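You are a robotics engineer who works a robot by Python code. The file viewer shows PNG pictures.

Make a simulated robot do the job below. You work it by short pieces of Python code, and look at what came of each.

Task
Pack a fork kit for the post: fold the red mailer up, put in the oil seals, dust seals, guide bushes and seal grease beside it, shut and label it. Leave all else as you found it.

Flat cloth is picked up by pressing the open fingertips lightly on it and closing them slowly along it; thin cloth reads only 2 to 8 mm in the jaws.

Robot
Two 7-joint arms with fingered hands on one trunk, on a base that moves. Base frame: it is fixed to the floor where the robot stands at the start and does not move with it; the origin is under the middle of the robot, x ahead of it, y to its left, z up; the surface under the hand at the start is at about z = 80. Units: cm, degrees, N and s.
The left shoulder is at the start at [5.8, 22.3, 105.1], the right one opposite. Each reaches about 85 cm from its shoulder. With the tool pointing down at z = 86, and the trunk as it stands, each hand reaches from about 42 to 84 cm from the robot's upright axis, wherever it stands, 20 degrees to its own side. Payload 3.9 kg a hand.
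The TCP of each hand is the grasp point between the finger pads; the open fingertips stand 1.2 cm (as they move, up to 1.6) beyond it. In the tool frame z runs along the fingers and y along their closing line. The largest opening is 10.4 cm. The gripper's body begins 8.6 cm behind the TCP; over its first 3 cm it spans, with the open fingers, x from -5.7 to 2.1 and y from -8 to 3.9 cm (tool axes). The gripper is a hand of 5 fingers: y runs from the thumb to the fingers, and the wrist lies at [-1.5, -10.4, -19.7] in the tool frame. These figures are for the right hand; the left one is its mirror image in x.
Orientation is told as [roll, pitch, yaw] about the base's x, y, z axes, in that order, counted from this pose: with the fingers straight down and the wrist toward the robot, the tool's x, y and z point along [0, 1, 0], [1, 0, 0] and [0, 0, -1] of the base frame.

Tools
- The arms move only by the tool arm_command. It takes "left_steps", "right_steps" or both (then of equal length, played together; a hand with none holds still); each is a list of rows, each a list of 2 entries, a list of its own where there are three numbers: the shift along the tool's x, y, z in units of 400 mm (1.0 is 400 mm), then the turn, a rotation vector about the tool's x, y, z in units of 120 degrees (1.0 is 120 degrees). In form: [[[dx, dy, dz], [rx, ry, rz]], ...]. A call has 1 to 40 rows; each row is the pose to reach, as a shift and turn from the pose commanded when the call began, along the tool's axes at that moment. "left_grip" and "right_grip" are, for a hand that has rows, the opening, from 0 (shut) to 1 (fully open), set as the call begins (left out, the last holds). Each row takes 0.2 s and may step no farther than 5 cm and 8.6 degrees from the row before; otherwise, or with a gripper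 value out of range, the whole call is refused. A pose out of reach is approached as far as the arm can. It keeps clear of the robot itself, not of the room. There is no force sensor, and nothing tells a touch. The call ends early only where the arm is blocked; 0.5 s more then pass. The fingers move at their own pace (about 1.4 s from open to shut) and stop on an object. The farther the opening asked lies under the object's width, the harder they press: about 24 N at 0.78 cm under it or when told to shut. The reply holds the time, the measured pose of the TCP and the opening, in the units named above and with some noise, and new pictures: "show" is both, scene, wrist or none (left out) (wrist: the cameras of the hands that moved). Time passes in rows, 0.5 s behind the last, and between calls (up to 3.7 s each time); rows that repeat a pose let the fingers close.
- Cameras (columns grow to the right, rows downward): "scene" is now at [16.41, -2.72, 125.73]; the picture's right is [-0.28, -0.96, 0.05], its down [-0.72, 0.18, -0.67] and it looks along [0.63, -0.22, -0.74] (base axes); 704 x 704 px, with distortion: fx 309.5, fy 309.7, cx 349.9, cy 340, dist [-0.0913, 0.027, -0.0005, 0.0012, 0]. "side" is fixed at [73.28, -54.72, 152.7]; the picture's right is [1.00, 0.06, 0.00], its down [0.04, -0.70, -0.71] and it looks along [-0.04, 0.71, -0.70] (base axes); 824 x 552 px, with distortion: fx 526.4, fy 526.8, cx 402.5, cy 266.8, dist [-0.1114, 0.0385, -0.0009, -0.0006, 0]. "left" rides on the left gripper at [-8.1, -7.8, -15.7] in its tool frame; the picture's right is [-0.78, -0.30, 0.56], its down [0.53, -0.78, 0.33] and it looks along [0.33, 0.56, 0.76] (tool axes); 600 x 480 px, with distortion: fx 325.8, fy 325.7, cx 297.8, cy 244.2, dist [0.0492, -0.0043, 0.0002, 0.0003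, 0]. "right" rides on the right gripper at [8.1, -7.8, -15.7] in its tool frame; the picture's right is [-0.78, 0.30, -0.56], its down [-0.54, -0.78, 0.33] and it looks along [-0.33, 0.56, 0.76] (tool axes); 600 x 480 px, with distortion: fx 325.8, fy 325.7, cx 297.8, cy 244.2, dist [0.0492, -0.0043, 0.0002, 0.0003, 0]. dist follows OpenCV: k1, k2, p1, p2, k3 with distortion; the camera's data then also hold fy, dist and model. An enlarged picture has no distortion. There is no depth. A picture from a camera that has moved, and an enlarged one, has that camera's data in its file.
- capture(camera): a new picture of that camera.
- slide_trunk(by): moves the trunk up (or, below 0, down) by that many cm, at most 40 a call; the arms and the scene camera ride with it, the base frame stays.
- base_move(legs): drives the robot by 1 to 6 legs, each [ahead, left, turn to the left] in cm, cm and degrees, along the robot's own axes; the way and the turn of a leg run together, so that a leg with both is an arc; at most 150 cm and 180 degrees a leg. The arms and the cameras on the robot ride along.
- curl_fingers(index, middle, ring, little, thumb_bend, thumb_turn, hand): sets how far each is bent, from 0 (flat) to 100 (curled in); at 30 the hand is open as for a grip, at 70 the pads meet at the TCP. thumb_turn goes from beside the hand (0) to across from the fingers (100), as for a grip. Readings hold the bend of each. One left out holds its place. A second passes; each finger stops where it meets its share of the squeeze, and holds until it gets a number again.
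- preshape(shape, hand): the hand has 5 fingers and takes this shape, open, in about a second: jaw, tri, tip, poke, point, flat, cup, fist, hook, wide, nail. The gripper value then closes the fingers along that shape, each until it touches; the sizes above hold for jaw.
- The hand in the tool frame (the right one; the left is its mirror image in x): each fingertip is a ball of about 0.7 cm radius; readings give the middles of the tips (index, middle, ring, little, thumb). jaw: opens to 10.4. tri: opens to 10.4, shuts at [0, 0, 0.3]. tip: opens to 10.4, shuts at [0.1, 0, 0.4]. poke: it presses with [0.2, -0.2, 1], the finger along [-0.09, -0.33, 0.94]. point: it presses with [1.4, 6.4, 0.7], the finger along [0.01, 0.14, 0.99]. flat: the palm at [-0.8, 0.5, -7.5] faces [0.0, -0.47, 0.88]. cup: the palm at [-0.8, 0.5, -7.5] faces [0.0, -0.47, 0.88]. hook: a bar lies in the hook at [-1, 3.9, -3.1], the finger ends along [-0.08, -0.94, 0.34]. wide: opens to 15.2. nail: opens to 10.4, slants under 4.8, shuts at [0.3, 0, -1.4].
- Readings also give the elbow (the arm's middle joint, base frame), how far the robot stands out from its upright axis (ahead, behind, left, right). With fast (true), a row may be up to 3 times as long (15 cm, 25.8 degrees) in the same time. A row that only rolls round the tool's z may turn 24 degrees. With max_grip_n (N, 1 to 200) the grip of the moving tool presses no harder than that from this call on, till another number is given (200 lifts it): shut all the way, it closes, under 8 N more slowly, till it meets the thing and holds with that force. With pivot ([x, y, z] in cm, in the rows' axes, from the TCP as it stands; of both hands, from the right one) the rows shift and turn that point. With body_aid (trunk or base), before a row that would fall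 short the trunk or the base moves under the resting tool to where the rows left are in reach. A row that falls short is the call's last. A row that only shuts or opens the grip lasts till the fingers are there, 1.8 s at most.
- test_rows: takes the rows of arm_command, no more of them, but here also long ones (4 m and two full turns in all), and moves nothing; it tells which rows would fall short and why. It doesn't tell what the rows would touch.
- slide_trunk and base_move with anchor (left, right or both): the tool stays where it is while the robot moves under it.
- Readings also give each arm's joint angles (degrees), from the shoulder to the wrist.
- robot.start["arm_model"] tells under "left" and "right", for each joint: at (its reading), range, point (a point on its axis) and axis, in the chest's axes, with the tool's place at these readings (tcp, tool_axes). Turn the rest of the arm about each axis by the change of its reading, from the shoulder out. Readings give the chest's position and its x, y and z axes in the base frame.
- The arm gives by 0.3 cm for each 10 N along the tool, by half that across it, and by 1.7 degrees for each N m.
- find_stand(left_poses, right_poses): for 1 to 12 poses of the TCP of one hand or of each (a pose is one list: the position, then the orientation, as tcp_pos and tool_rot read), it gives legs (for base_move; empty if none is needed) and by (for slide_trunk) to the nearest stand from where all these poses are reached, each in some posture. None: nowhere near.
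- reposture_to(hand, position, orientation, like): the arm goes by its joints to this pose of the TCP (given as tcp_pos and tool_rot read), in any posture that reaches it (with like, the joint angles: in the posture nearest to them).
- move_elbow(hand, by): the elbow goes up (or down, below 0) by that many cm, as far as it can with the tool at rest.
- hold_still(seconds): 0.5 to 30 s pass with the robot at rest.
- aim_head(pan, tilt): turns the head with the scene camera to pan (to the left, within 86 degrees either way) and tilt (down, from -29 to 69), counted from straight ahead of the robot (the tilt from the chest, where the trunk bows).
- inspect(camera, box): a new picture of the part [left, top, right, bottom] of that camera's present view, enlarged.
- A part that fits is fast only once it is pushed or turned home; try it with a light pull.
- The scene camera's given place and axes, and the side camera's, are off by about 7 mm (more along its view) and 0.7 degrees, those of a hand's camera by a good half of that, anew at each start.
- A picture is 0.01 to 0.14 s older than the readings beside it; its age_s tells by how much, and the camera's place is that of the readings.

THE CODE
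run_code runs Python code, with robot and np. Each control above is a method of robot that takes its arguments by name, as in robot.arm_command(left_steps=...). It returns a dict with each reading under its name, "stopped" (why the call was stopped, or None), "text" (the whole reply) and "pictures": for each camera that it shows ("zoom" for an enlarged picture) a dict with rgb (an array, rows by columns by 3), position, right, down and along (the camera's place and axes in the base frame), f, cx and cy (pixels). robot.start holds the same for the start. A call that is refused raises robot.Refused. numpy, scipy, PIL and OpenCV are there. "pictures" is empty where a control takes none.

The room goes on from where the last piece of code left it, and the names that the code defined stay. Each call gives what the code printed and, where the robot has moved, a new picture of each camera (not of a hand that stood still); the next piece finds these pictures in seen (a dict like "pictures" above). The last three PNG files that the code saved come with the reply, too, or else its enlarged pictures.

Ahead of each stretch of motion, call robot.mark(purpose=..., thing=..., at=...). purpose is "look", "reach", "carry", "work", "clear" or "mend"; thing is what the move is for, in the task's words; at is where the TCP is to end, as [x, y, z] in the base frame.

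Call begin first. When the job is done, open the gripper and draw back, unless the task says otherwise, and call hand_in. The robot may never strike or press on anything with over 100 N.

Request:
begin()

```text
The code runs in /workdir/runs/start0.
clock: 0.0
left_tcp_pos: [58.09, 12.7, 92.77]
left_tool_rot: [0.1, 0.1, 0.0]
left_opening: 10.36
left_shape: jaw
left_bend: [30.0, 30.0, 30.0, 30.0, 30.0, 97.0]
left_fingertips: [[-0.61, 5.83, 0.31], [1.13, 5.85, 0.47], [2.8, 6.05, 0.01], [4.21, 5.72, -1.84], [-0.1, -5.91, 0.17]]
left_joint angles: [64.9, 8.1, -22.2, 101.5, 15.5, -115.0, 25.8]
left_elbow: [33.61, 26.44, 88.31]
right_tcp_pos: [40.97, -25.97, 102.27]
right_tool_rot: [0.0, 0.1, -0.1]
right_opening: 10.37
right_shape: jaw
right_bend: [30.0, 30.0, 30.0, 30.0, 30.0, 97.0]
right_fingertips: [[0.59, 5.84, 0.31], [-1.07, 5.93, 0.47], [-2.76, 5.92, 0.0], [-4.29, 5.62, -1.9], [0.04, -5.99, 0.21]]
right_joint angles: [84.0, 57.1, -30.5, 130.6, 76.8, -114.9, 56.4]
right_elbow: [24.23, -49.25, 101.58]
trunk travel left (down, up): [-17.5, 21.6]
robot x, y, heading: [-0.23, -0.01, 0.1]
stands out: [65.6, 42.3, 32.4, 57.2]
chest position: [1.99, -0.04, 106.01]
chest axes: [[0.9857, 0.0002, -0.1685], [0.0, 1.0, 0.0011], [0.1685, -0.0011, 0.9857]]
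head pan, tilt: [-16.2, 38.8]
at 0 s; pictures: scene, right, left, side
```

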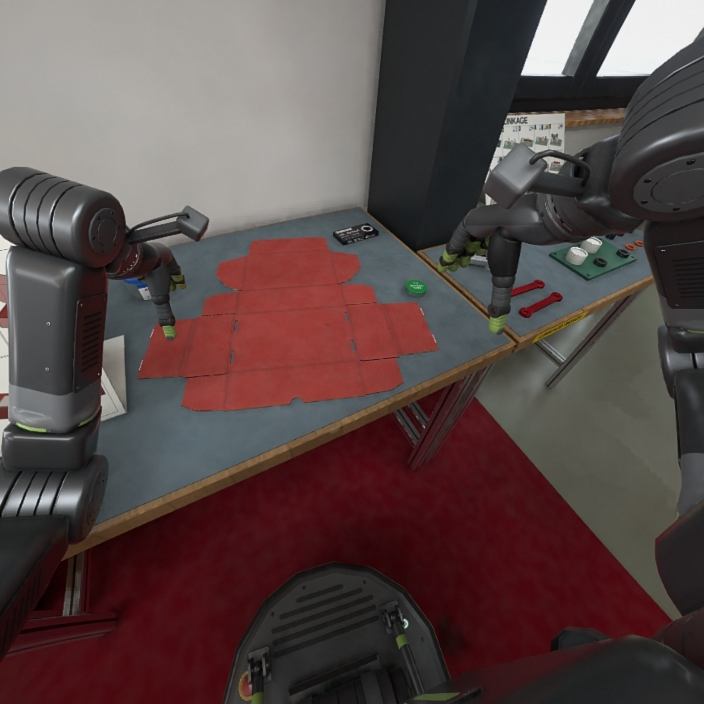

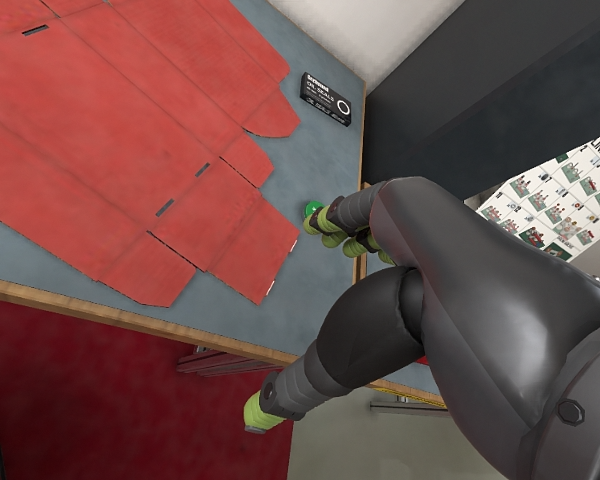

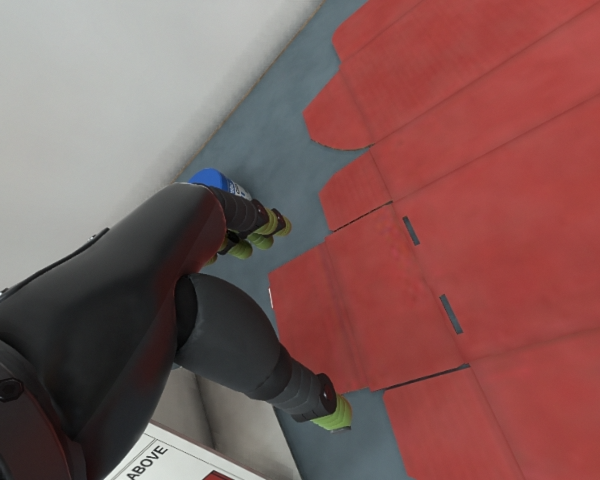

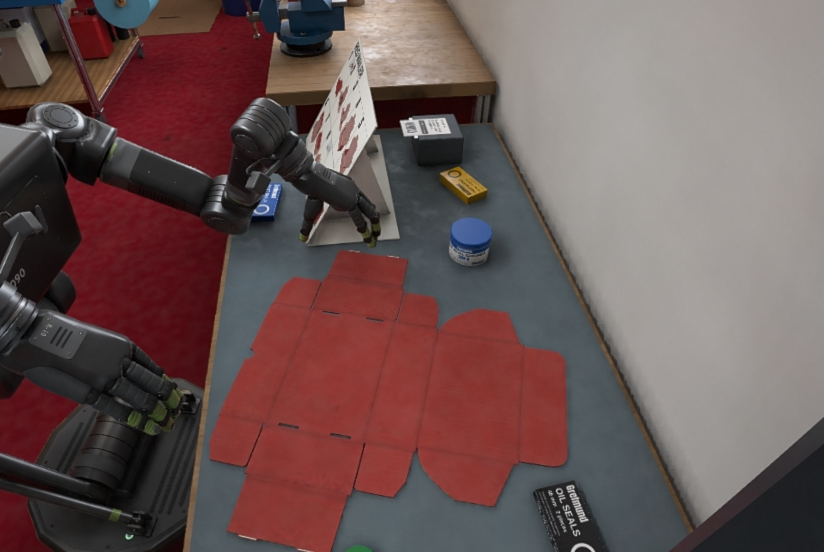

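```python
import numpy as np, cv2, os
from PIL import Image
print(robot.start.keys())
print(robot.start['arm_model'])
def save(p,name):
    Image.fromarray(p['rgb']).save(name)
r=robot.inspect(camera='side',box=[240,20,520,280]); save(r['pictures']['zoom'],'a.png'); print(r['text'])
r=robot.inspect(camera='side',box=[190,230,630,552]); save(r['pictures']['zoom'],'b.png')
r=robot.inspect(camera='scene',box=[110,180,470,440]); save(r['pictures']['zoom'],'c.png')
print({k:v for k,v in r['pictures']['zoom'].items() if k!='rgb'})
print({k:v for k,v in robot.start['pictures']['side'].items() if k!='rgb'})
```

```text
dict_keys(['stopped', 'text', 'clock', 'left_tcp_pos', 'left_tool_rot', 'left_opening', 'left_shape', 'left_bend', 'left_fingertips', 'left_joint angles', 'left_elbow', 'right_tcp_pos', 'right_tool_rot', 'right_opening', 'right_shape', 'right_bend', 'right_fingertips', 'right_joint angles', 'right_elbow', 'trunk travel left (down, up)', 'robot x, y, heading', 'stands out', 'chest position', 'chest axes', 'head pan, tilt', 'pictures', 'arm_model'])
{'left': {'at': [64.9, 8.07, -22.2, 101.52, 15.49, -115.02, 25.83], 'range': [[-66.0, 170.0], [-23.0, 147.0], [-147.0, 147.0], [2.0, 144.0], [-164.0, 164.0], [-115.0, 115.0], [-172.0, 172.0]], 'point': [[3.85, 15.47, -0.37], [3.86, 22.42, -0.38], [12.68, 23.79, -4.49], [34.14, 26.25, -12.45], [38.5, 22.57, -4.39], [43.66, 14.47, 13.8], [47.66, 14.47, 10.03]], 'axis': [[-0.0002, -1.0, 0.0011], [0.4223, 0.0009, 0.9064], [-0.8975, -0.1398, 0.4183], [-0.0419, -0.9171, -0.3964], [-0.2509, 0.3937, -0.8843], [-0.2986, -0.9005, -0.3161], [-0.7282, 0.0009, 0.6854]], 'slides': [False, False, False, False, False, False, False], 'tcp': [57.29, 12.95, -3.87], 'tool_axes': [[0.0001, 1.0, -0.0012], [0.9856, 0.0001, 0.1691], [0.1691, -0.0012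, -0.9856]]}, 'right': {'at': [84.05, 57.07, -30.5, 130.6, 76.81, -114.94, 56.41], 'range': [[-66.0, 170.0], [-23.0, 147.0], [-147.0, 147.0], [2.0, 144.0], [-164.0, 164.0], [-115.0, 115.0], [-172.0, 172.0]], 'point': [[3.85, -15.24, -0.34], [3.85, -22.19, -0.33], [9.16, -30.44, -0.87], [22.58, -49.14, -0.49], [24.42, -42.73, 6.81], [25.17, -27.18, 20.24], [29.18, -27.18, 16.47]], 'axis': [[-0.0002, -1.0, 0.0011], [-0.1018, -0.0011, -0.9948], [0.5406, -0.8395, -0.0544], [-0.6679, -0.4676, 0.579], [0.0366, 0.7564, 0.6531], [0.5713, -0.552, 0.6073], [0.728, -0.0008, -0.6856]], 'slides': [False, False, False, False, False, False, False], 'tcp': [38.8, -25.7, 2.56], 'tool_axes': [[-0.0004, 1.0, -0.0016], [0.9856, 0.0006, 0.1688], [0.1688, -0.0015, -0.9856]]}}
2.05 times; it has an f, cx and cy of its own
{'position': array([ 16.41,  -2.72, 125.73]), 'right': array([-0.2758, -0.9601,  0.0461]), 'down': array([-0.7241,  0.176 , -0.6669]), 'along': array([ 0.6322, -0.2173, -0.7437]), 'f': 571.4, 'cx': 474.7, 'cy': 411.7, 'age_s': 0.027}
{'position': array([ 73.28, -54.72, 152.7 ]), 'right': array([0.9982, 0.0593, 0.    ]), 'down': array([ 0.0415, -0.6987, -0.7142]), 'along': array([-0.0423,  0.7129, -0.7   ]), 'f': 526.4, 'cx': 402.5, 'cy': 266.8, 'fy': 526.8, 'dist': array([-0.1114,  0.0385, -0.0009, -0.0006,  0.    ]), 'model': 'radial', 'age_s': 0.053}
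at 0 s; pictures: a.png, b.png, c.png
```

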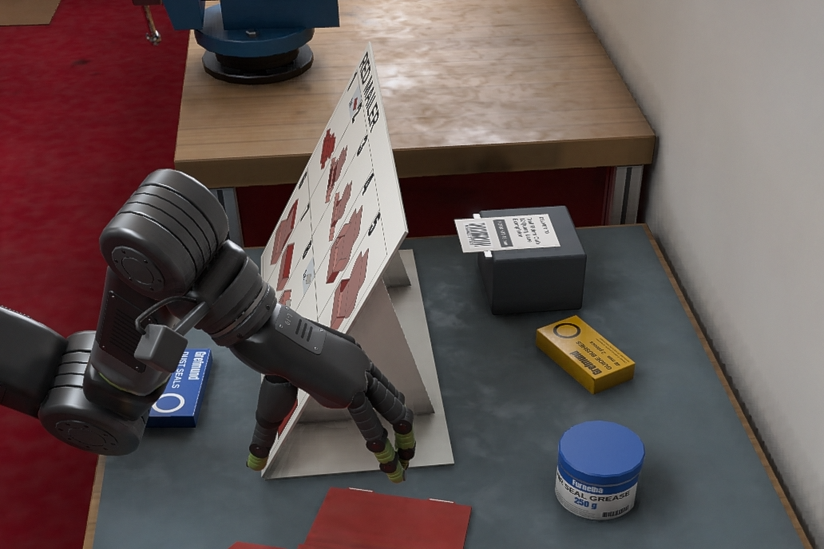

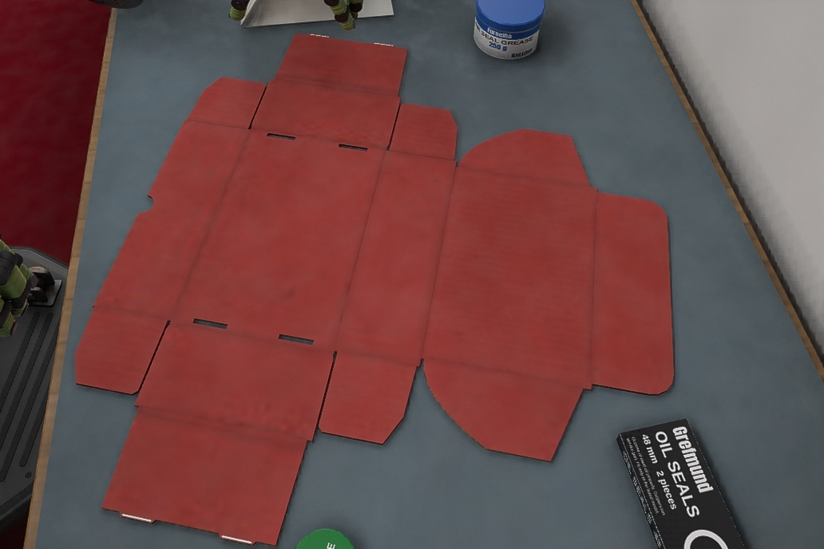

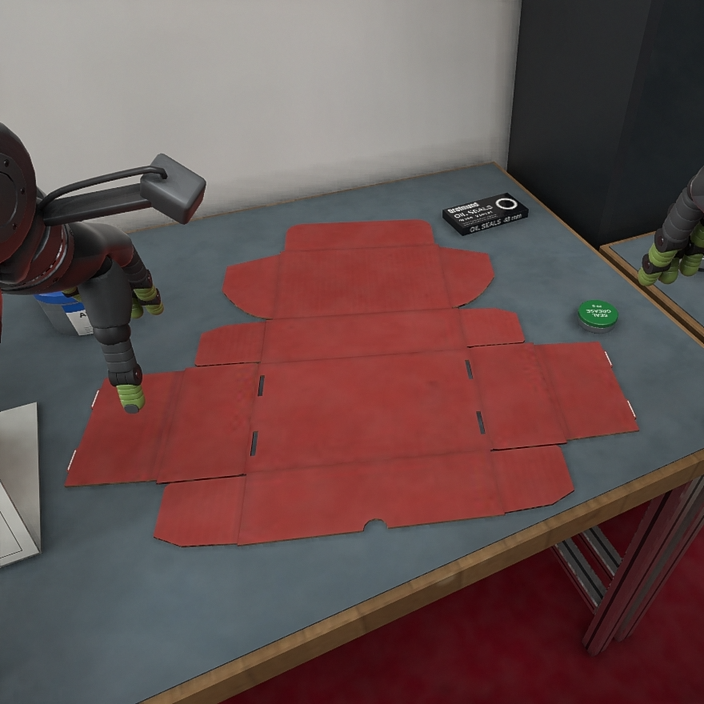

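```python
robot.mark(purpose='look',thing='red mailer instruction card',at=[58.1,12.7,92.8])
r=robot.aim_head(pan=30,tilt=32); print(r['text'])
r=robot.inspect(camera='side',box=[435,205,505,275]); save(r['pictures']['zoom'],'a.png')
r=robot.inspect(camera='side',box=[385,100,505,215]); save(r['pictures']['zoom'],'b.png')
```

```text
clock: 1.5
left_tcp_pos: [58.11, 12.72, 92.79]
left_tool_rot: [0.1, 0.1, 0.0]
left_opening: 10.36
left_shape: jaw
left_bend: [30.0, 30.0, 30.0, 30.0, 30.0, 97.0]
left_fingertips: [[-0.61, 5.83, 0.31], [1.13, 5.85, 0.47], [2.8, 6.05, 0.01], [4.21, 5.72, -1.84], [-0.1, -5.91, 0.17]]
left_joint angles: [65.0, 8.1, -22.2, 101.4, 15.5, -115.1, 25.8]
left_elbow: [33.61, 26.44, 88.31]
right_tcp_pos: [41.0, -25.96, 102.25]
right_tool_rot: [0.1, 0.2, -0.1]
right_opening: 10.37
right_shape: jaw
right_bend: [30.0, 30.0, 30.0, 30.0, 30.0, 97.0]
right_fingertips: [[0.59, 5.84, 0.31], [-1.07, 5.93, 0.47], [-2.76, 5.92, 0.0], [-4.29, 5.62, -1.9], [0.04, -5.99, 0.21]]
right_joint angles: [84.0, 57.1, -30.5, 130.5, 76.8, -114.9, 56.4]
right_elbow: [24.37, -49.17, 101.92]
trunk travel left (down, up): [-17.5, 21.6]
robot x, y, heading: [-0.23, -0.01, 0.1]
stands out: [65.7, 42.4, 32.4, 57.2]
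chest position: [1.99, -0.03, 106.01]
chest axes: [[0.9857, 0.0002, -0.1685], [0.0, 1.0, 0.0011], [0.1685, -0.001, 0.9857]]
head pan, tilt: [29.9, 32.0]
at 2 s; pictures: scene, side, a.png, b.png
```

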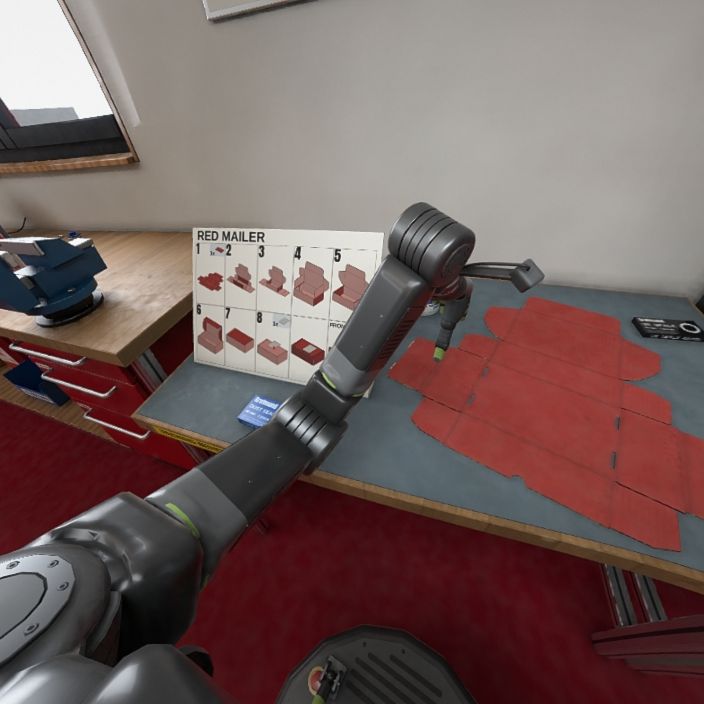

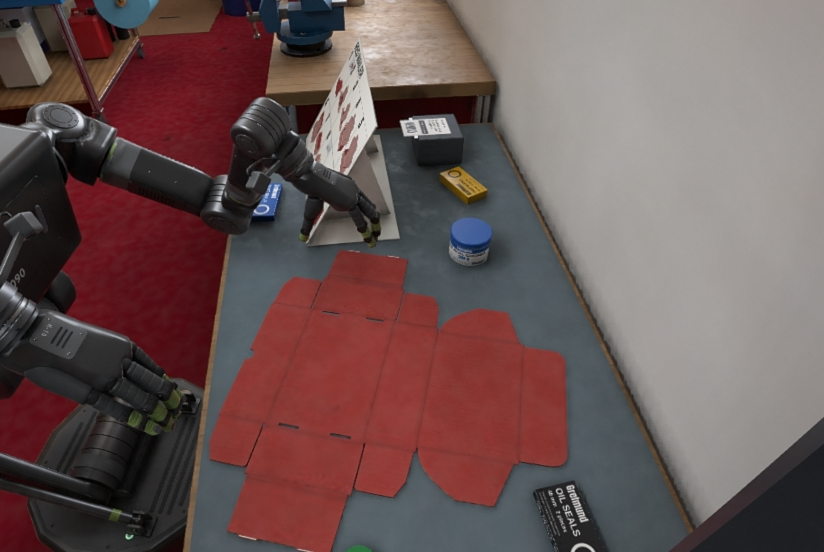

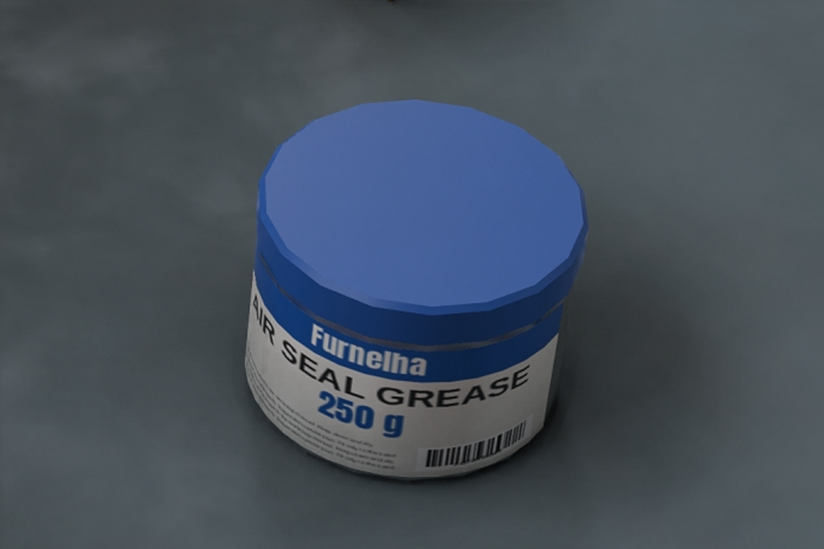

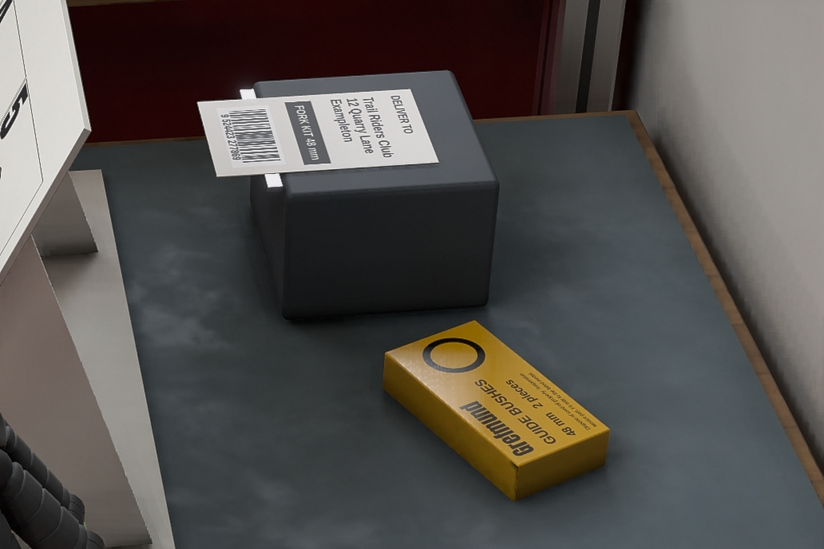

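```python
r=robot.inspect(camera='scene',box=[185,215,395,405]); save(r['pictures']['zoom'],'a.png'); print(r['text'])
r=robot.inspect(camera='scene',box=[188,235,298,310]); save(r['pictures']['zoom'],'b.png')
r=robot.inspect(camera='scene',box=[280,235,385,320]); save(r['pictures']['zoom'],'c.png')
```

```text
3.24 times; it has an f, cx and cy of its own
at 2 s; pictures: a.png, b.png, c.png
```

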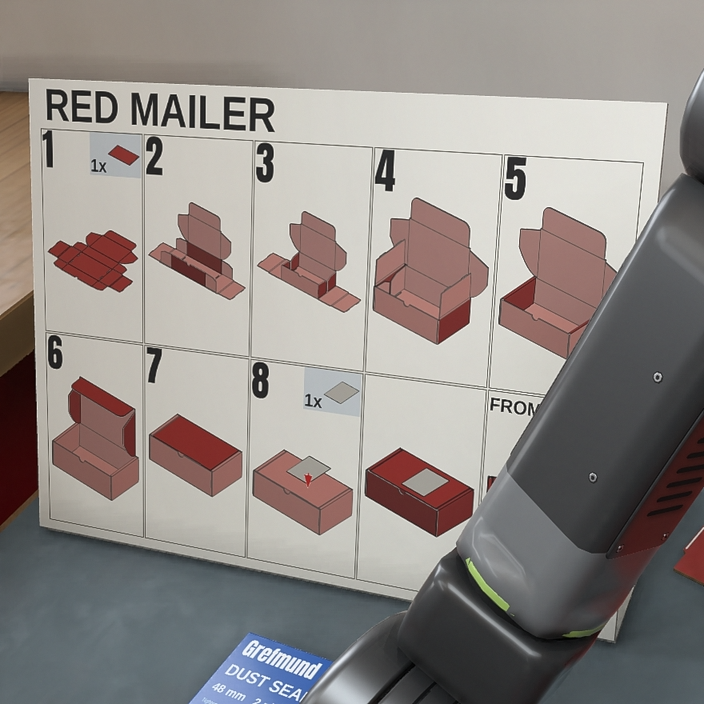

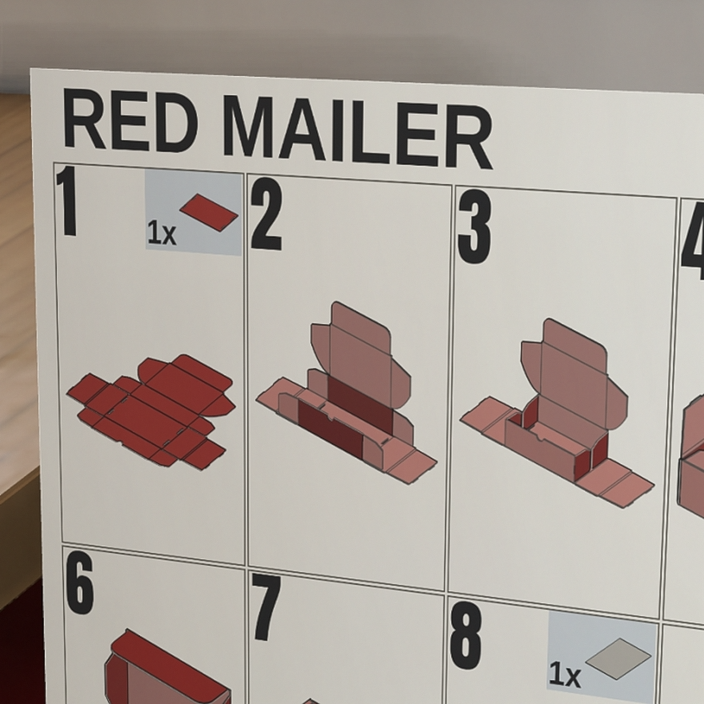

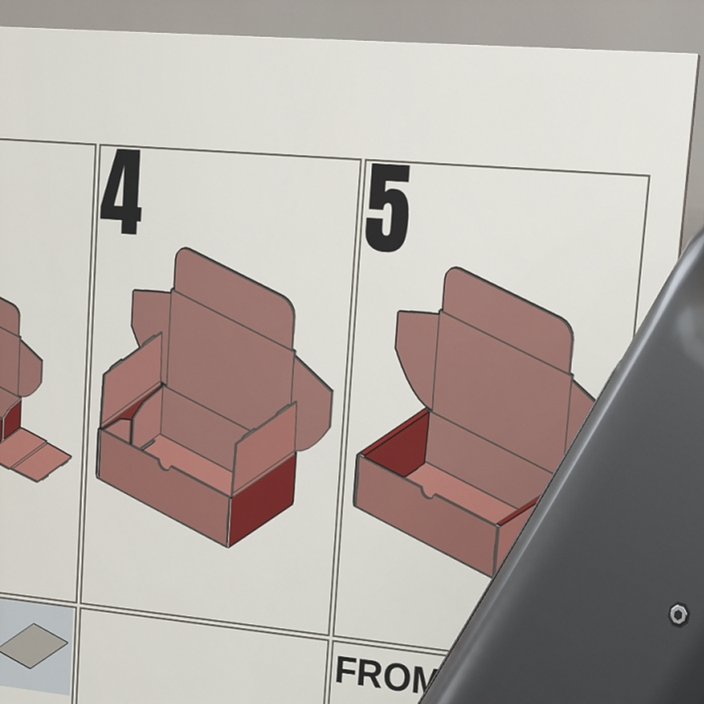

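```python
r=robot.inspect(camera='scene',box=[188,300,288,380]); save(r['pictures']['zoom'],'a.png'); print(r['text'])
r=robot.inspect(camera='scene',box=[255,305,355,385]); save(r['pictures']['zoom'],'b.png')
r=robot.inspect(camera='left',box=[90,410,290,480]); save(r['pictures']['zoom'],'c.png')
```

```text
6.75 times; it has an f, cx and cy of its own
at 2 s; pictures: a.png, b.png, c.png
```

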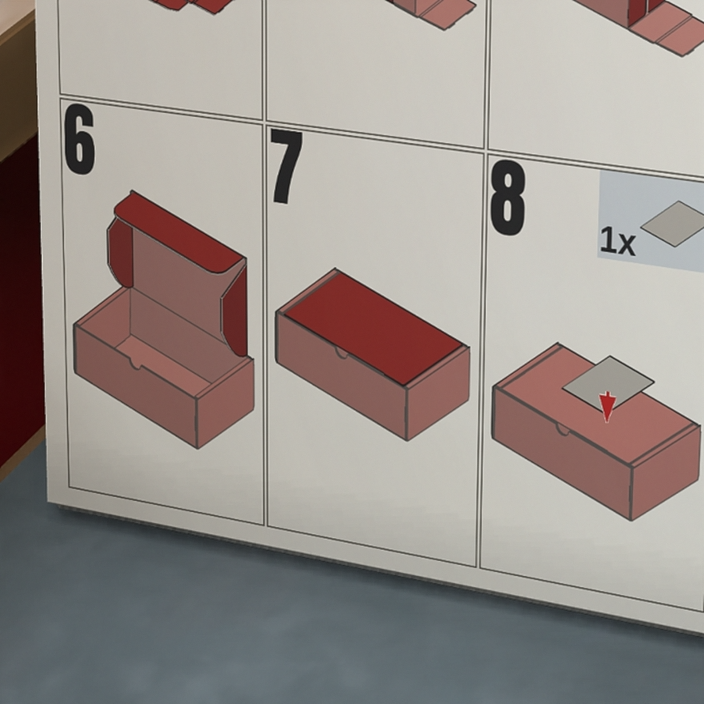

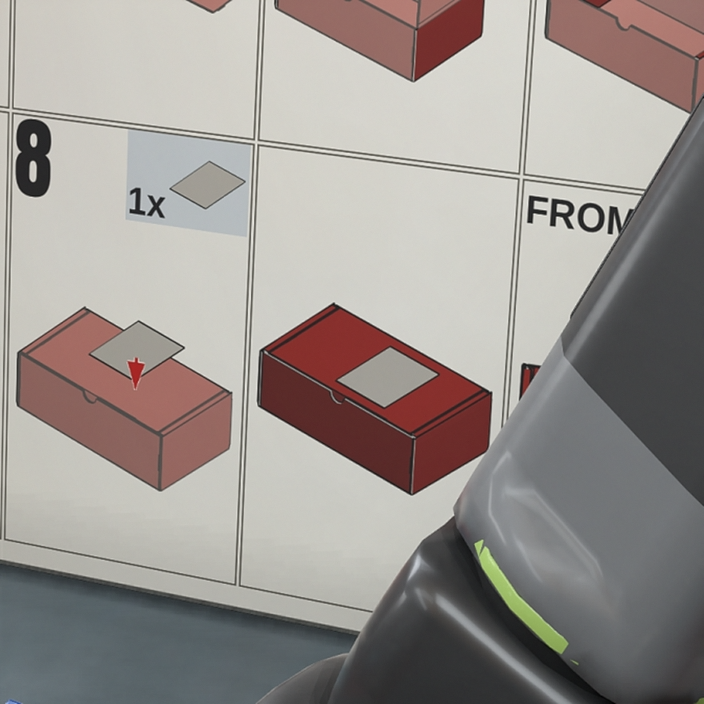

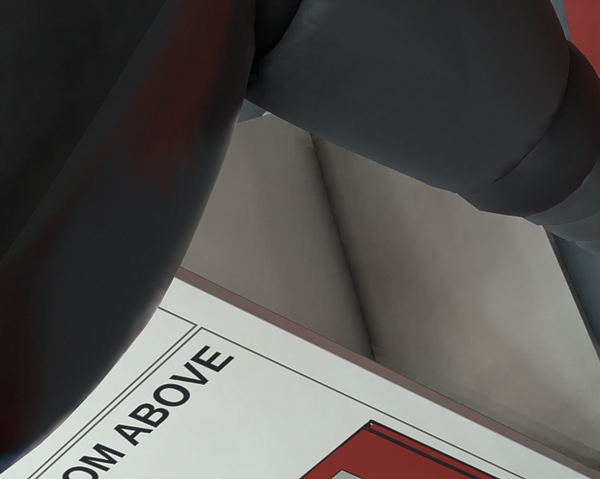

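```python
from scipy.spatial.transform import Rotation as Rot
from PIL import ImageDraw
def camK(p):
    return np.array([[p['f'],0,p['cx']],[0,p.get('fy',p['f']),p['cy']],[0,0,1.]]), np.array(p.get('dist',np.zeros(5)),float)
def camR(p):
    R=np.array([p['right'],p['down'],p['along']],float)
    u,s,vt=np.linalg.svd(R); return u@vt
def proj(p,X):
    X=np.atleast_2d(np.array(X,float)); K,d=camK(p)
    Y=(X-p['position'])@camR(p).T
    x=Y[:,0]/Y[:,2]; y=Y[:,1]/Y[:,2]; r2=x*x+y*y
    k=1+d[0]*r2+d[1]*r2**2+d[4]*r2**3
    xd=x*k+2*d[2]*x*y+d[3]*(r2+2*x*x); yd=y*k+d[2]*(r2+2*y*y)+2*d[3]*x*y
    uv=np.c_[K[0,0]*xd+K[0,2],K[1,1]*yd+K[1,2]]
    uv[Y[:,2]<=0]=-1e4
    return uv
def ray(p,uv):
    K,d=camK(p)
    n=cv2.undistortPointsIter(np.array(uv,float).reshape(-1,1,2),K,d,None,None,(3,50,1e-9)).reshape(-1,2)
    v=np.c_[n,np.ones(len(n))]@camR(p)
    return v/np.linalg.norm(v,axis=1,keepdims=True)
def onz(p,uv,z):
    v=ray(p,uv); t=(z-p['position'][2])/v[:,2]
    return p['position']+v*t[:,None]
def tri(obs):
    A=np.zeros((3,3));b=np.zeros(3)
    for p,uv in obs:
        v=ray(p,uv)[0]; M=np.eye(3)-np.outer(v,v); A+=M; b+=M@p['position']
    X=np.linalg.solve(A,b)
    return X,[float(np.linalg.norm(np.cross(X-p['position'],ray(p,uv)[0]))) for p,uv in obs]
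def topview(p,z,x0,x1,y0,y1,s=12,grid=5):
    # image: up=+x, left=+y
    H=int((x1-x0)*s);W=int((y1-y0)*s)
    yy,xx=np.meshgrid(y1-np.arange(W)/s,x1-np.arange(H)/s)
    uv=proj(p,np.c_[xx.ravel(),yy.ravel(),np.full(xx.size,z)]).reshape(H,W,2).astype(np.float32)
    im=cv2.remap(p['rgb'],uv[...,0],uv[...,1],cv2.INTER_CUBIC)
    if grid:
        for x in np.arange(np.ceil(x0/grid)*grid,x1,grid):
            r_=int((x1-x)*s); cv2.line(im,(0,r_),(8,r_),(255,255,0),1); cv2.putText(im,'%g'%x,(10,r_+4),0,0.4,(255,255,0),1)
            for y in np.arange(np.ceil(y0/grid)*grid,y1,grid):
                cv2.circle(im,(int((y1-y)*s),r_),1,(255,255,0),-1)
        for y in np.arange(np.ceil(y0/grid)*grid,y1,grid):
            c_=int((y1-y)*s); cv2.putText(im,'%g'%y,(c_-8,12),0,0.4,(255,255,0),1)
    return im
np.set_printoptions(precision=2,suppress=True,linewidth=160)
P0=robot.start['pictures']
S1=seen['scene']
for n,k in zip('abc',['scene','side','right']):
    Image.fromarray(topview(P0[k],80,35,105,-50,35,s=11)).save(n+'.png')
```

```text
at 2 s; pictures: a.png, b.png, c.png
```

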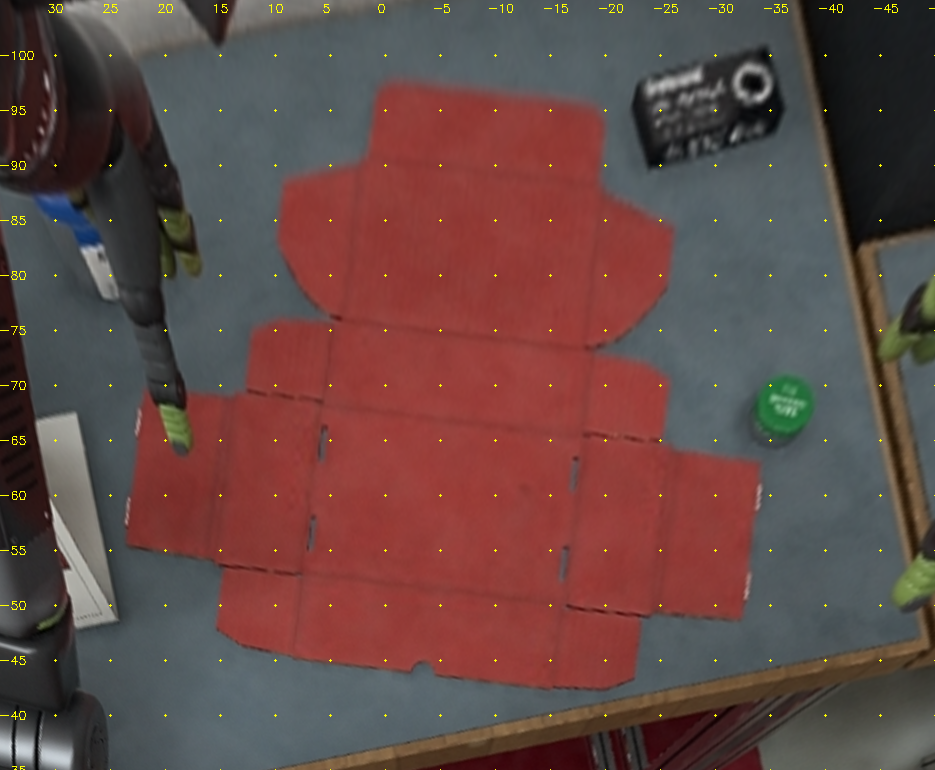

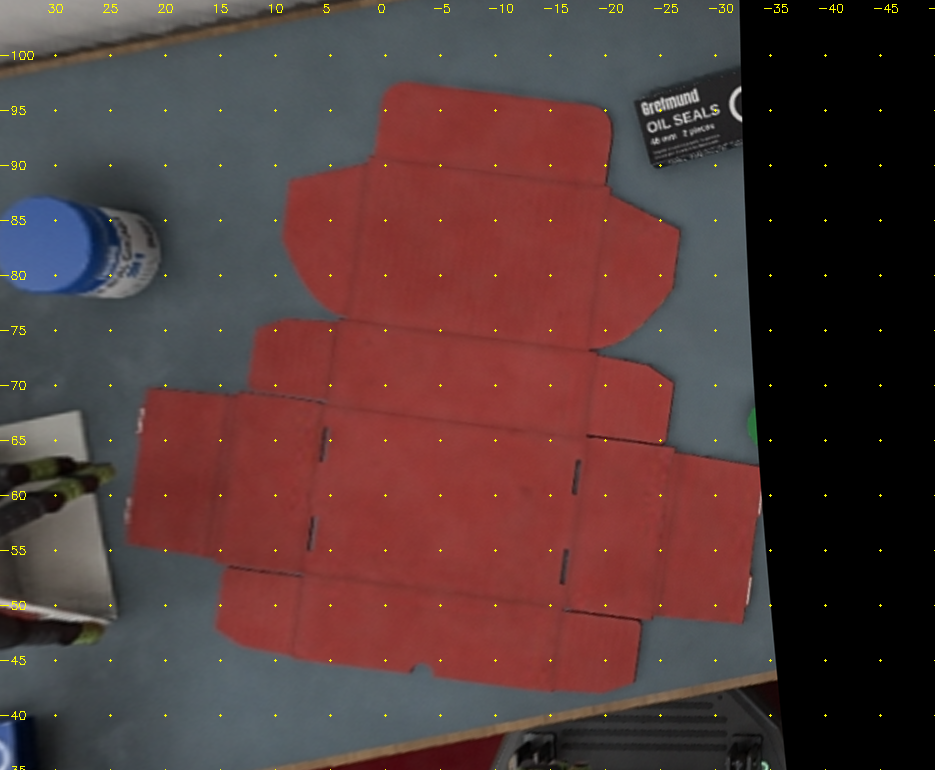

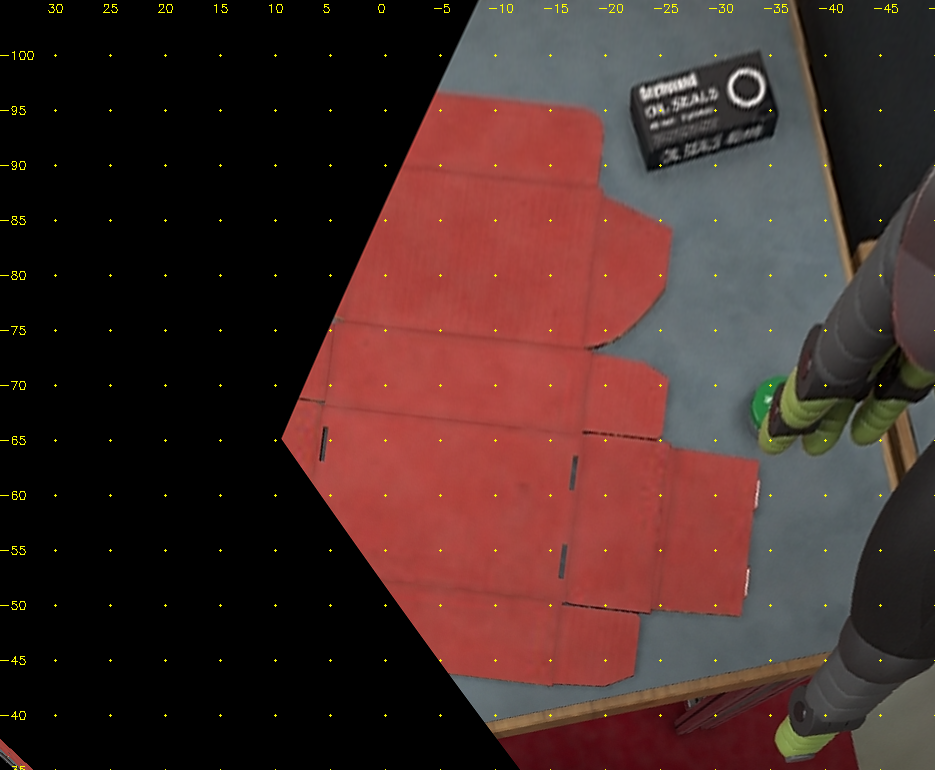

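```python
def frame(o,yaw):
    T=np.eye(4); T[:3,:3]=Rot.from_euler('z',yaw,degrees=True).as_matrix(); T[:3,3]=o; return T
def tf(T,X):
    X=np.array(X,float); return X@T[:3,:3].T+T[:3,3]
def boxview(ps,T,z,x0,x1,y0,y1,s=16,grid=1,enh=True):
    H=int((x1-x0)*s);W=int((y1-y0)*s)
    yy,xx=np.meshgrid(y1-np.arange(W)/s,x1-np.arange(H)/s)
    X=tf(T,np.c_[xx.ravel(),yy.ravel(),np.full(xx.size,z)])
    im=np.zeros((H,W,3),np.uint8)
    for p in ps:
        uv=proj(p,X).reshape(H,W,2).astype(np.float32)
        t=cv2.remap(p['rgb'],uv[...,0],uv[...,1],cv2.INTER_CUBIC)
        h,w=p['rgb'].shape[:2]
        m=(uv[...,0]>1)&(uv[...,0]<w-2)&(uv[...,1]>1)&(uv[...,1]<h-2)
        im[m]=t[m]
    if enh: im=np.clip((im.astype(float)-20)*1.5,0,255).astype(np.uint8)
    if grid:
        g=grid
        for x in np.arange(np.ceil(x0/g)*g,x1,g):
            r_=int(round((x1-x)*s))
            if x%2==0 or g>=2: cv2.putText(im,'%g'%x,(2,r_+4),0,0.35,(255,255,0),1)
            for y in np.arange(np.ceil(y0/g)*g,y1,g):
                c_=int(round((y1-y)*s))
                if r_<H and c_<W:
                    if x%5==0 and y%5==0: cv2.circle(im,(c_,r_),2,(0,255,255),-1)
                    else: im[r_,c_]=(255,255,0)
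        for y in np.arange(np.ceil(y0/g)*g,y1,g):
            if y%2==0 or g>=2: cv2.putText(im,'%g'%y,(int((y1-y)*s)-8,12),0,0.35,(255,255,0),1)
    return im
def zoom(cam,box):
    return robot.inspect(camera=cam,box=[int(b) for b in box])['pictures']['zoom']
Z0=[zoom('side',b) for b in ([195,235,405,405],[375,260,585,430],[195,382,405,552],[375,382,585,552])]
B=frame([58.9,-5.4,80],-6.9)
Image.fromarray(boxview(Z0,B,0,-18,40,-31,31,s=18)).save('a.png')
Image.fromarray(boxview(Z0,B,0,-18,18,-31,0,s=30)).save('b.png')
Image.fromarray(boxview(Z0,B,0,-18,18,0,31,s=30)).save('c.png')
```

```text
at 2 s; pictures: a.png, b.png, c.png
```

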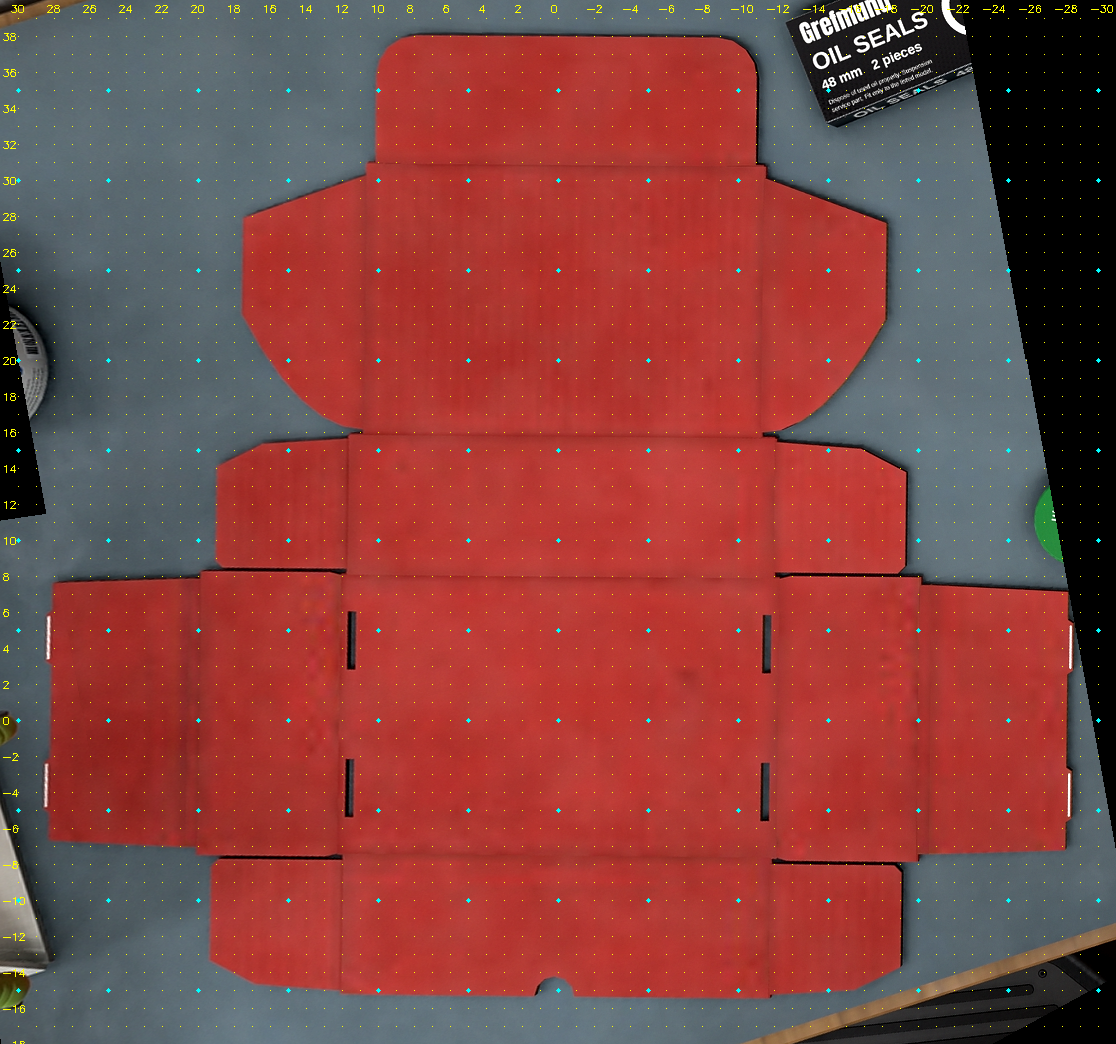

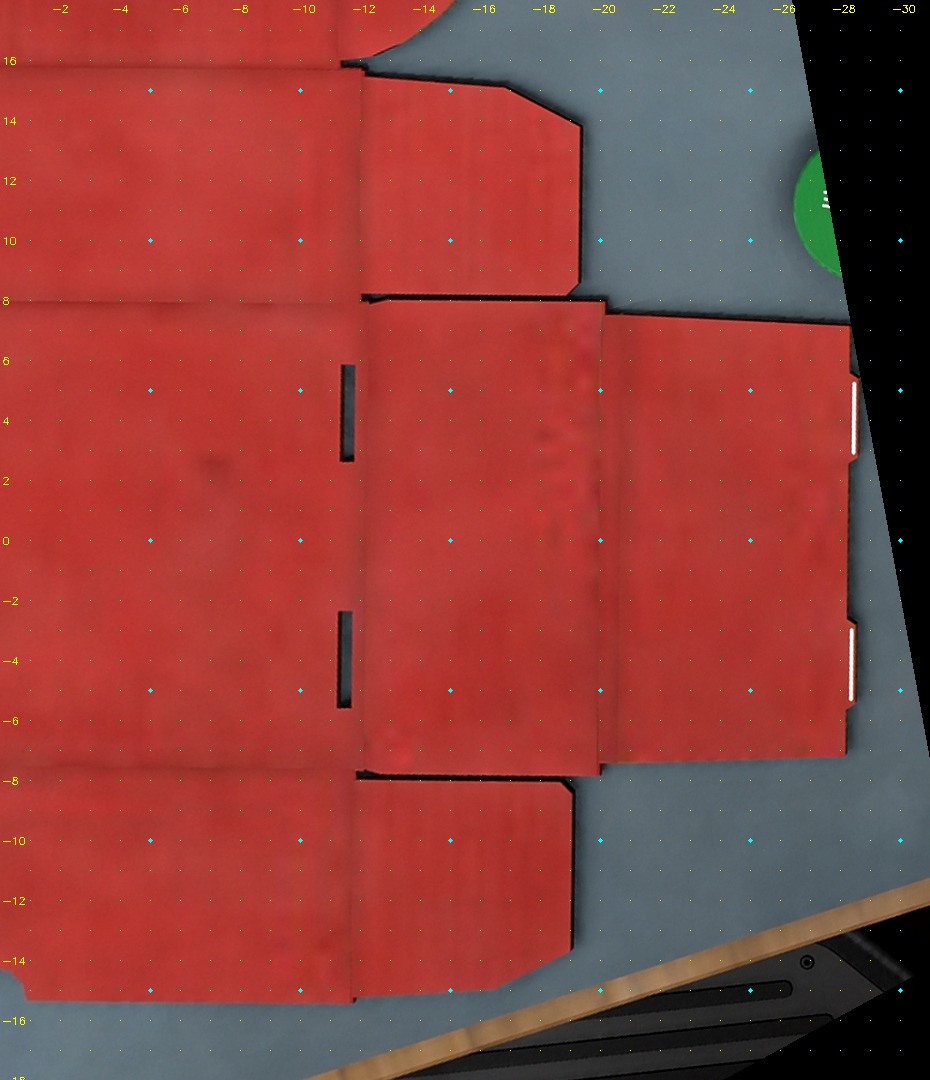

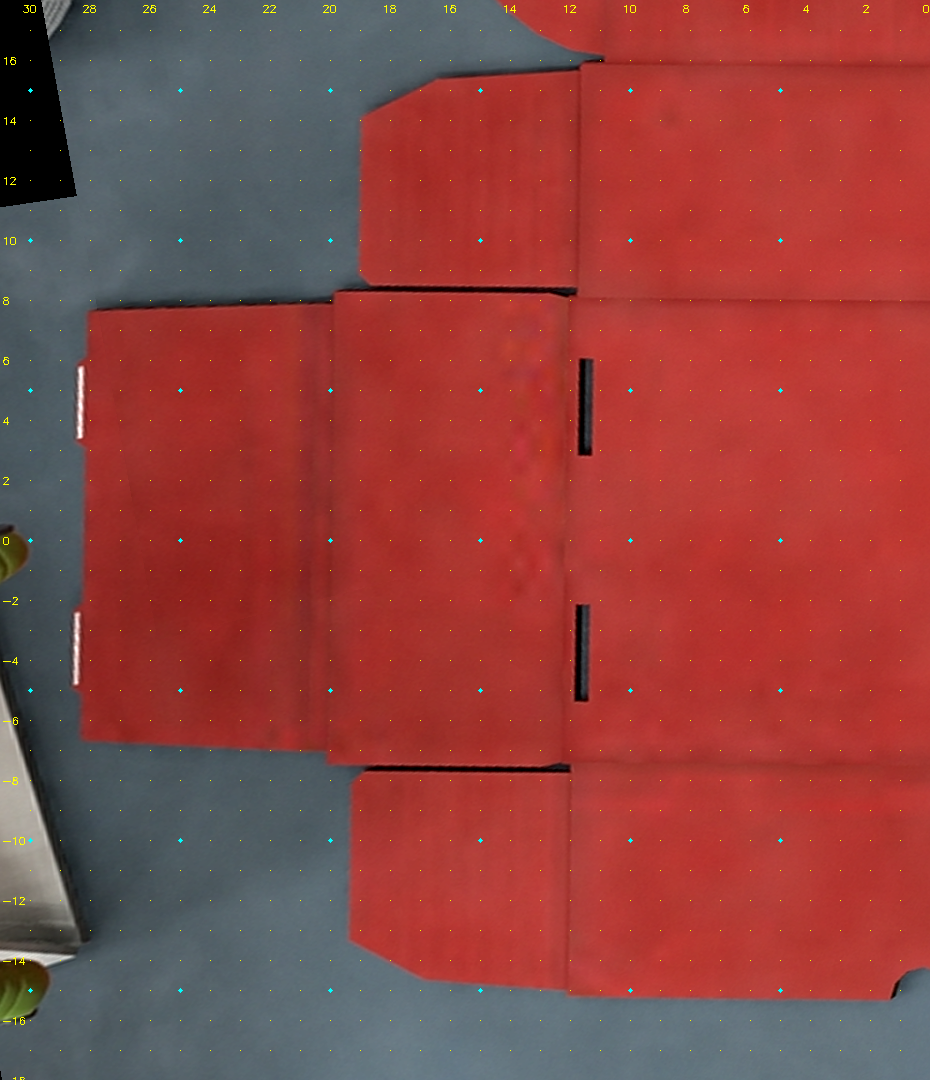

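```python
def grid_im(ims,cols,size=None):
    ims=[np.array(Image.fromarray(i).resize(size,Image.LANCZOS)) if size else i for i in ims]
    h=max(i.shape[0] for i in ims);w=max(i.shape[1] for i in ims)
    rows=(len(ims)+cols-1)//cols
    out=np.zeros((rows*h,cols*w,3),np.uint8)
    for k,i in enumerate(ims): out[(k//cols)*h:(k//cols)*h+i.shape[0],(k%cols)*w:(k%cols)*w+i.shape[1]]=i
    return out
def sv(im,n): Image.fromarray(im).save(n+'.png')
sv(grid_im([zoom('right',[220,365,320,445])['rgb'],zoom('right',[290,185,390,265])['rgb'],zoom('left',[280,370,380,450])['rgb'],zoom('left',[210,190,310,270])['rgb']],2),'a')
sv(grid_im([zoom('side',[290,175,410,255])['rgb'],zoom('side',[90,365,210,445])['rgb']],1),'b')
sv(grid_im([zoom('right',[230,230,330,310])['rgb'],zoom('right',[120,230,220,310])['rgb'],zoom('right',[225,85,325,165])['rgb'],zoom('left',[255,225,355,305])['rgb']],2),'c')
```

```text
at 2 s; pictures: a.png, b.png, c.png
```

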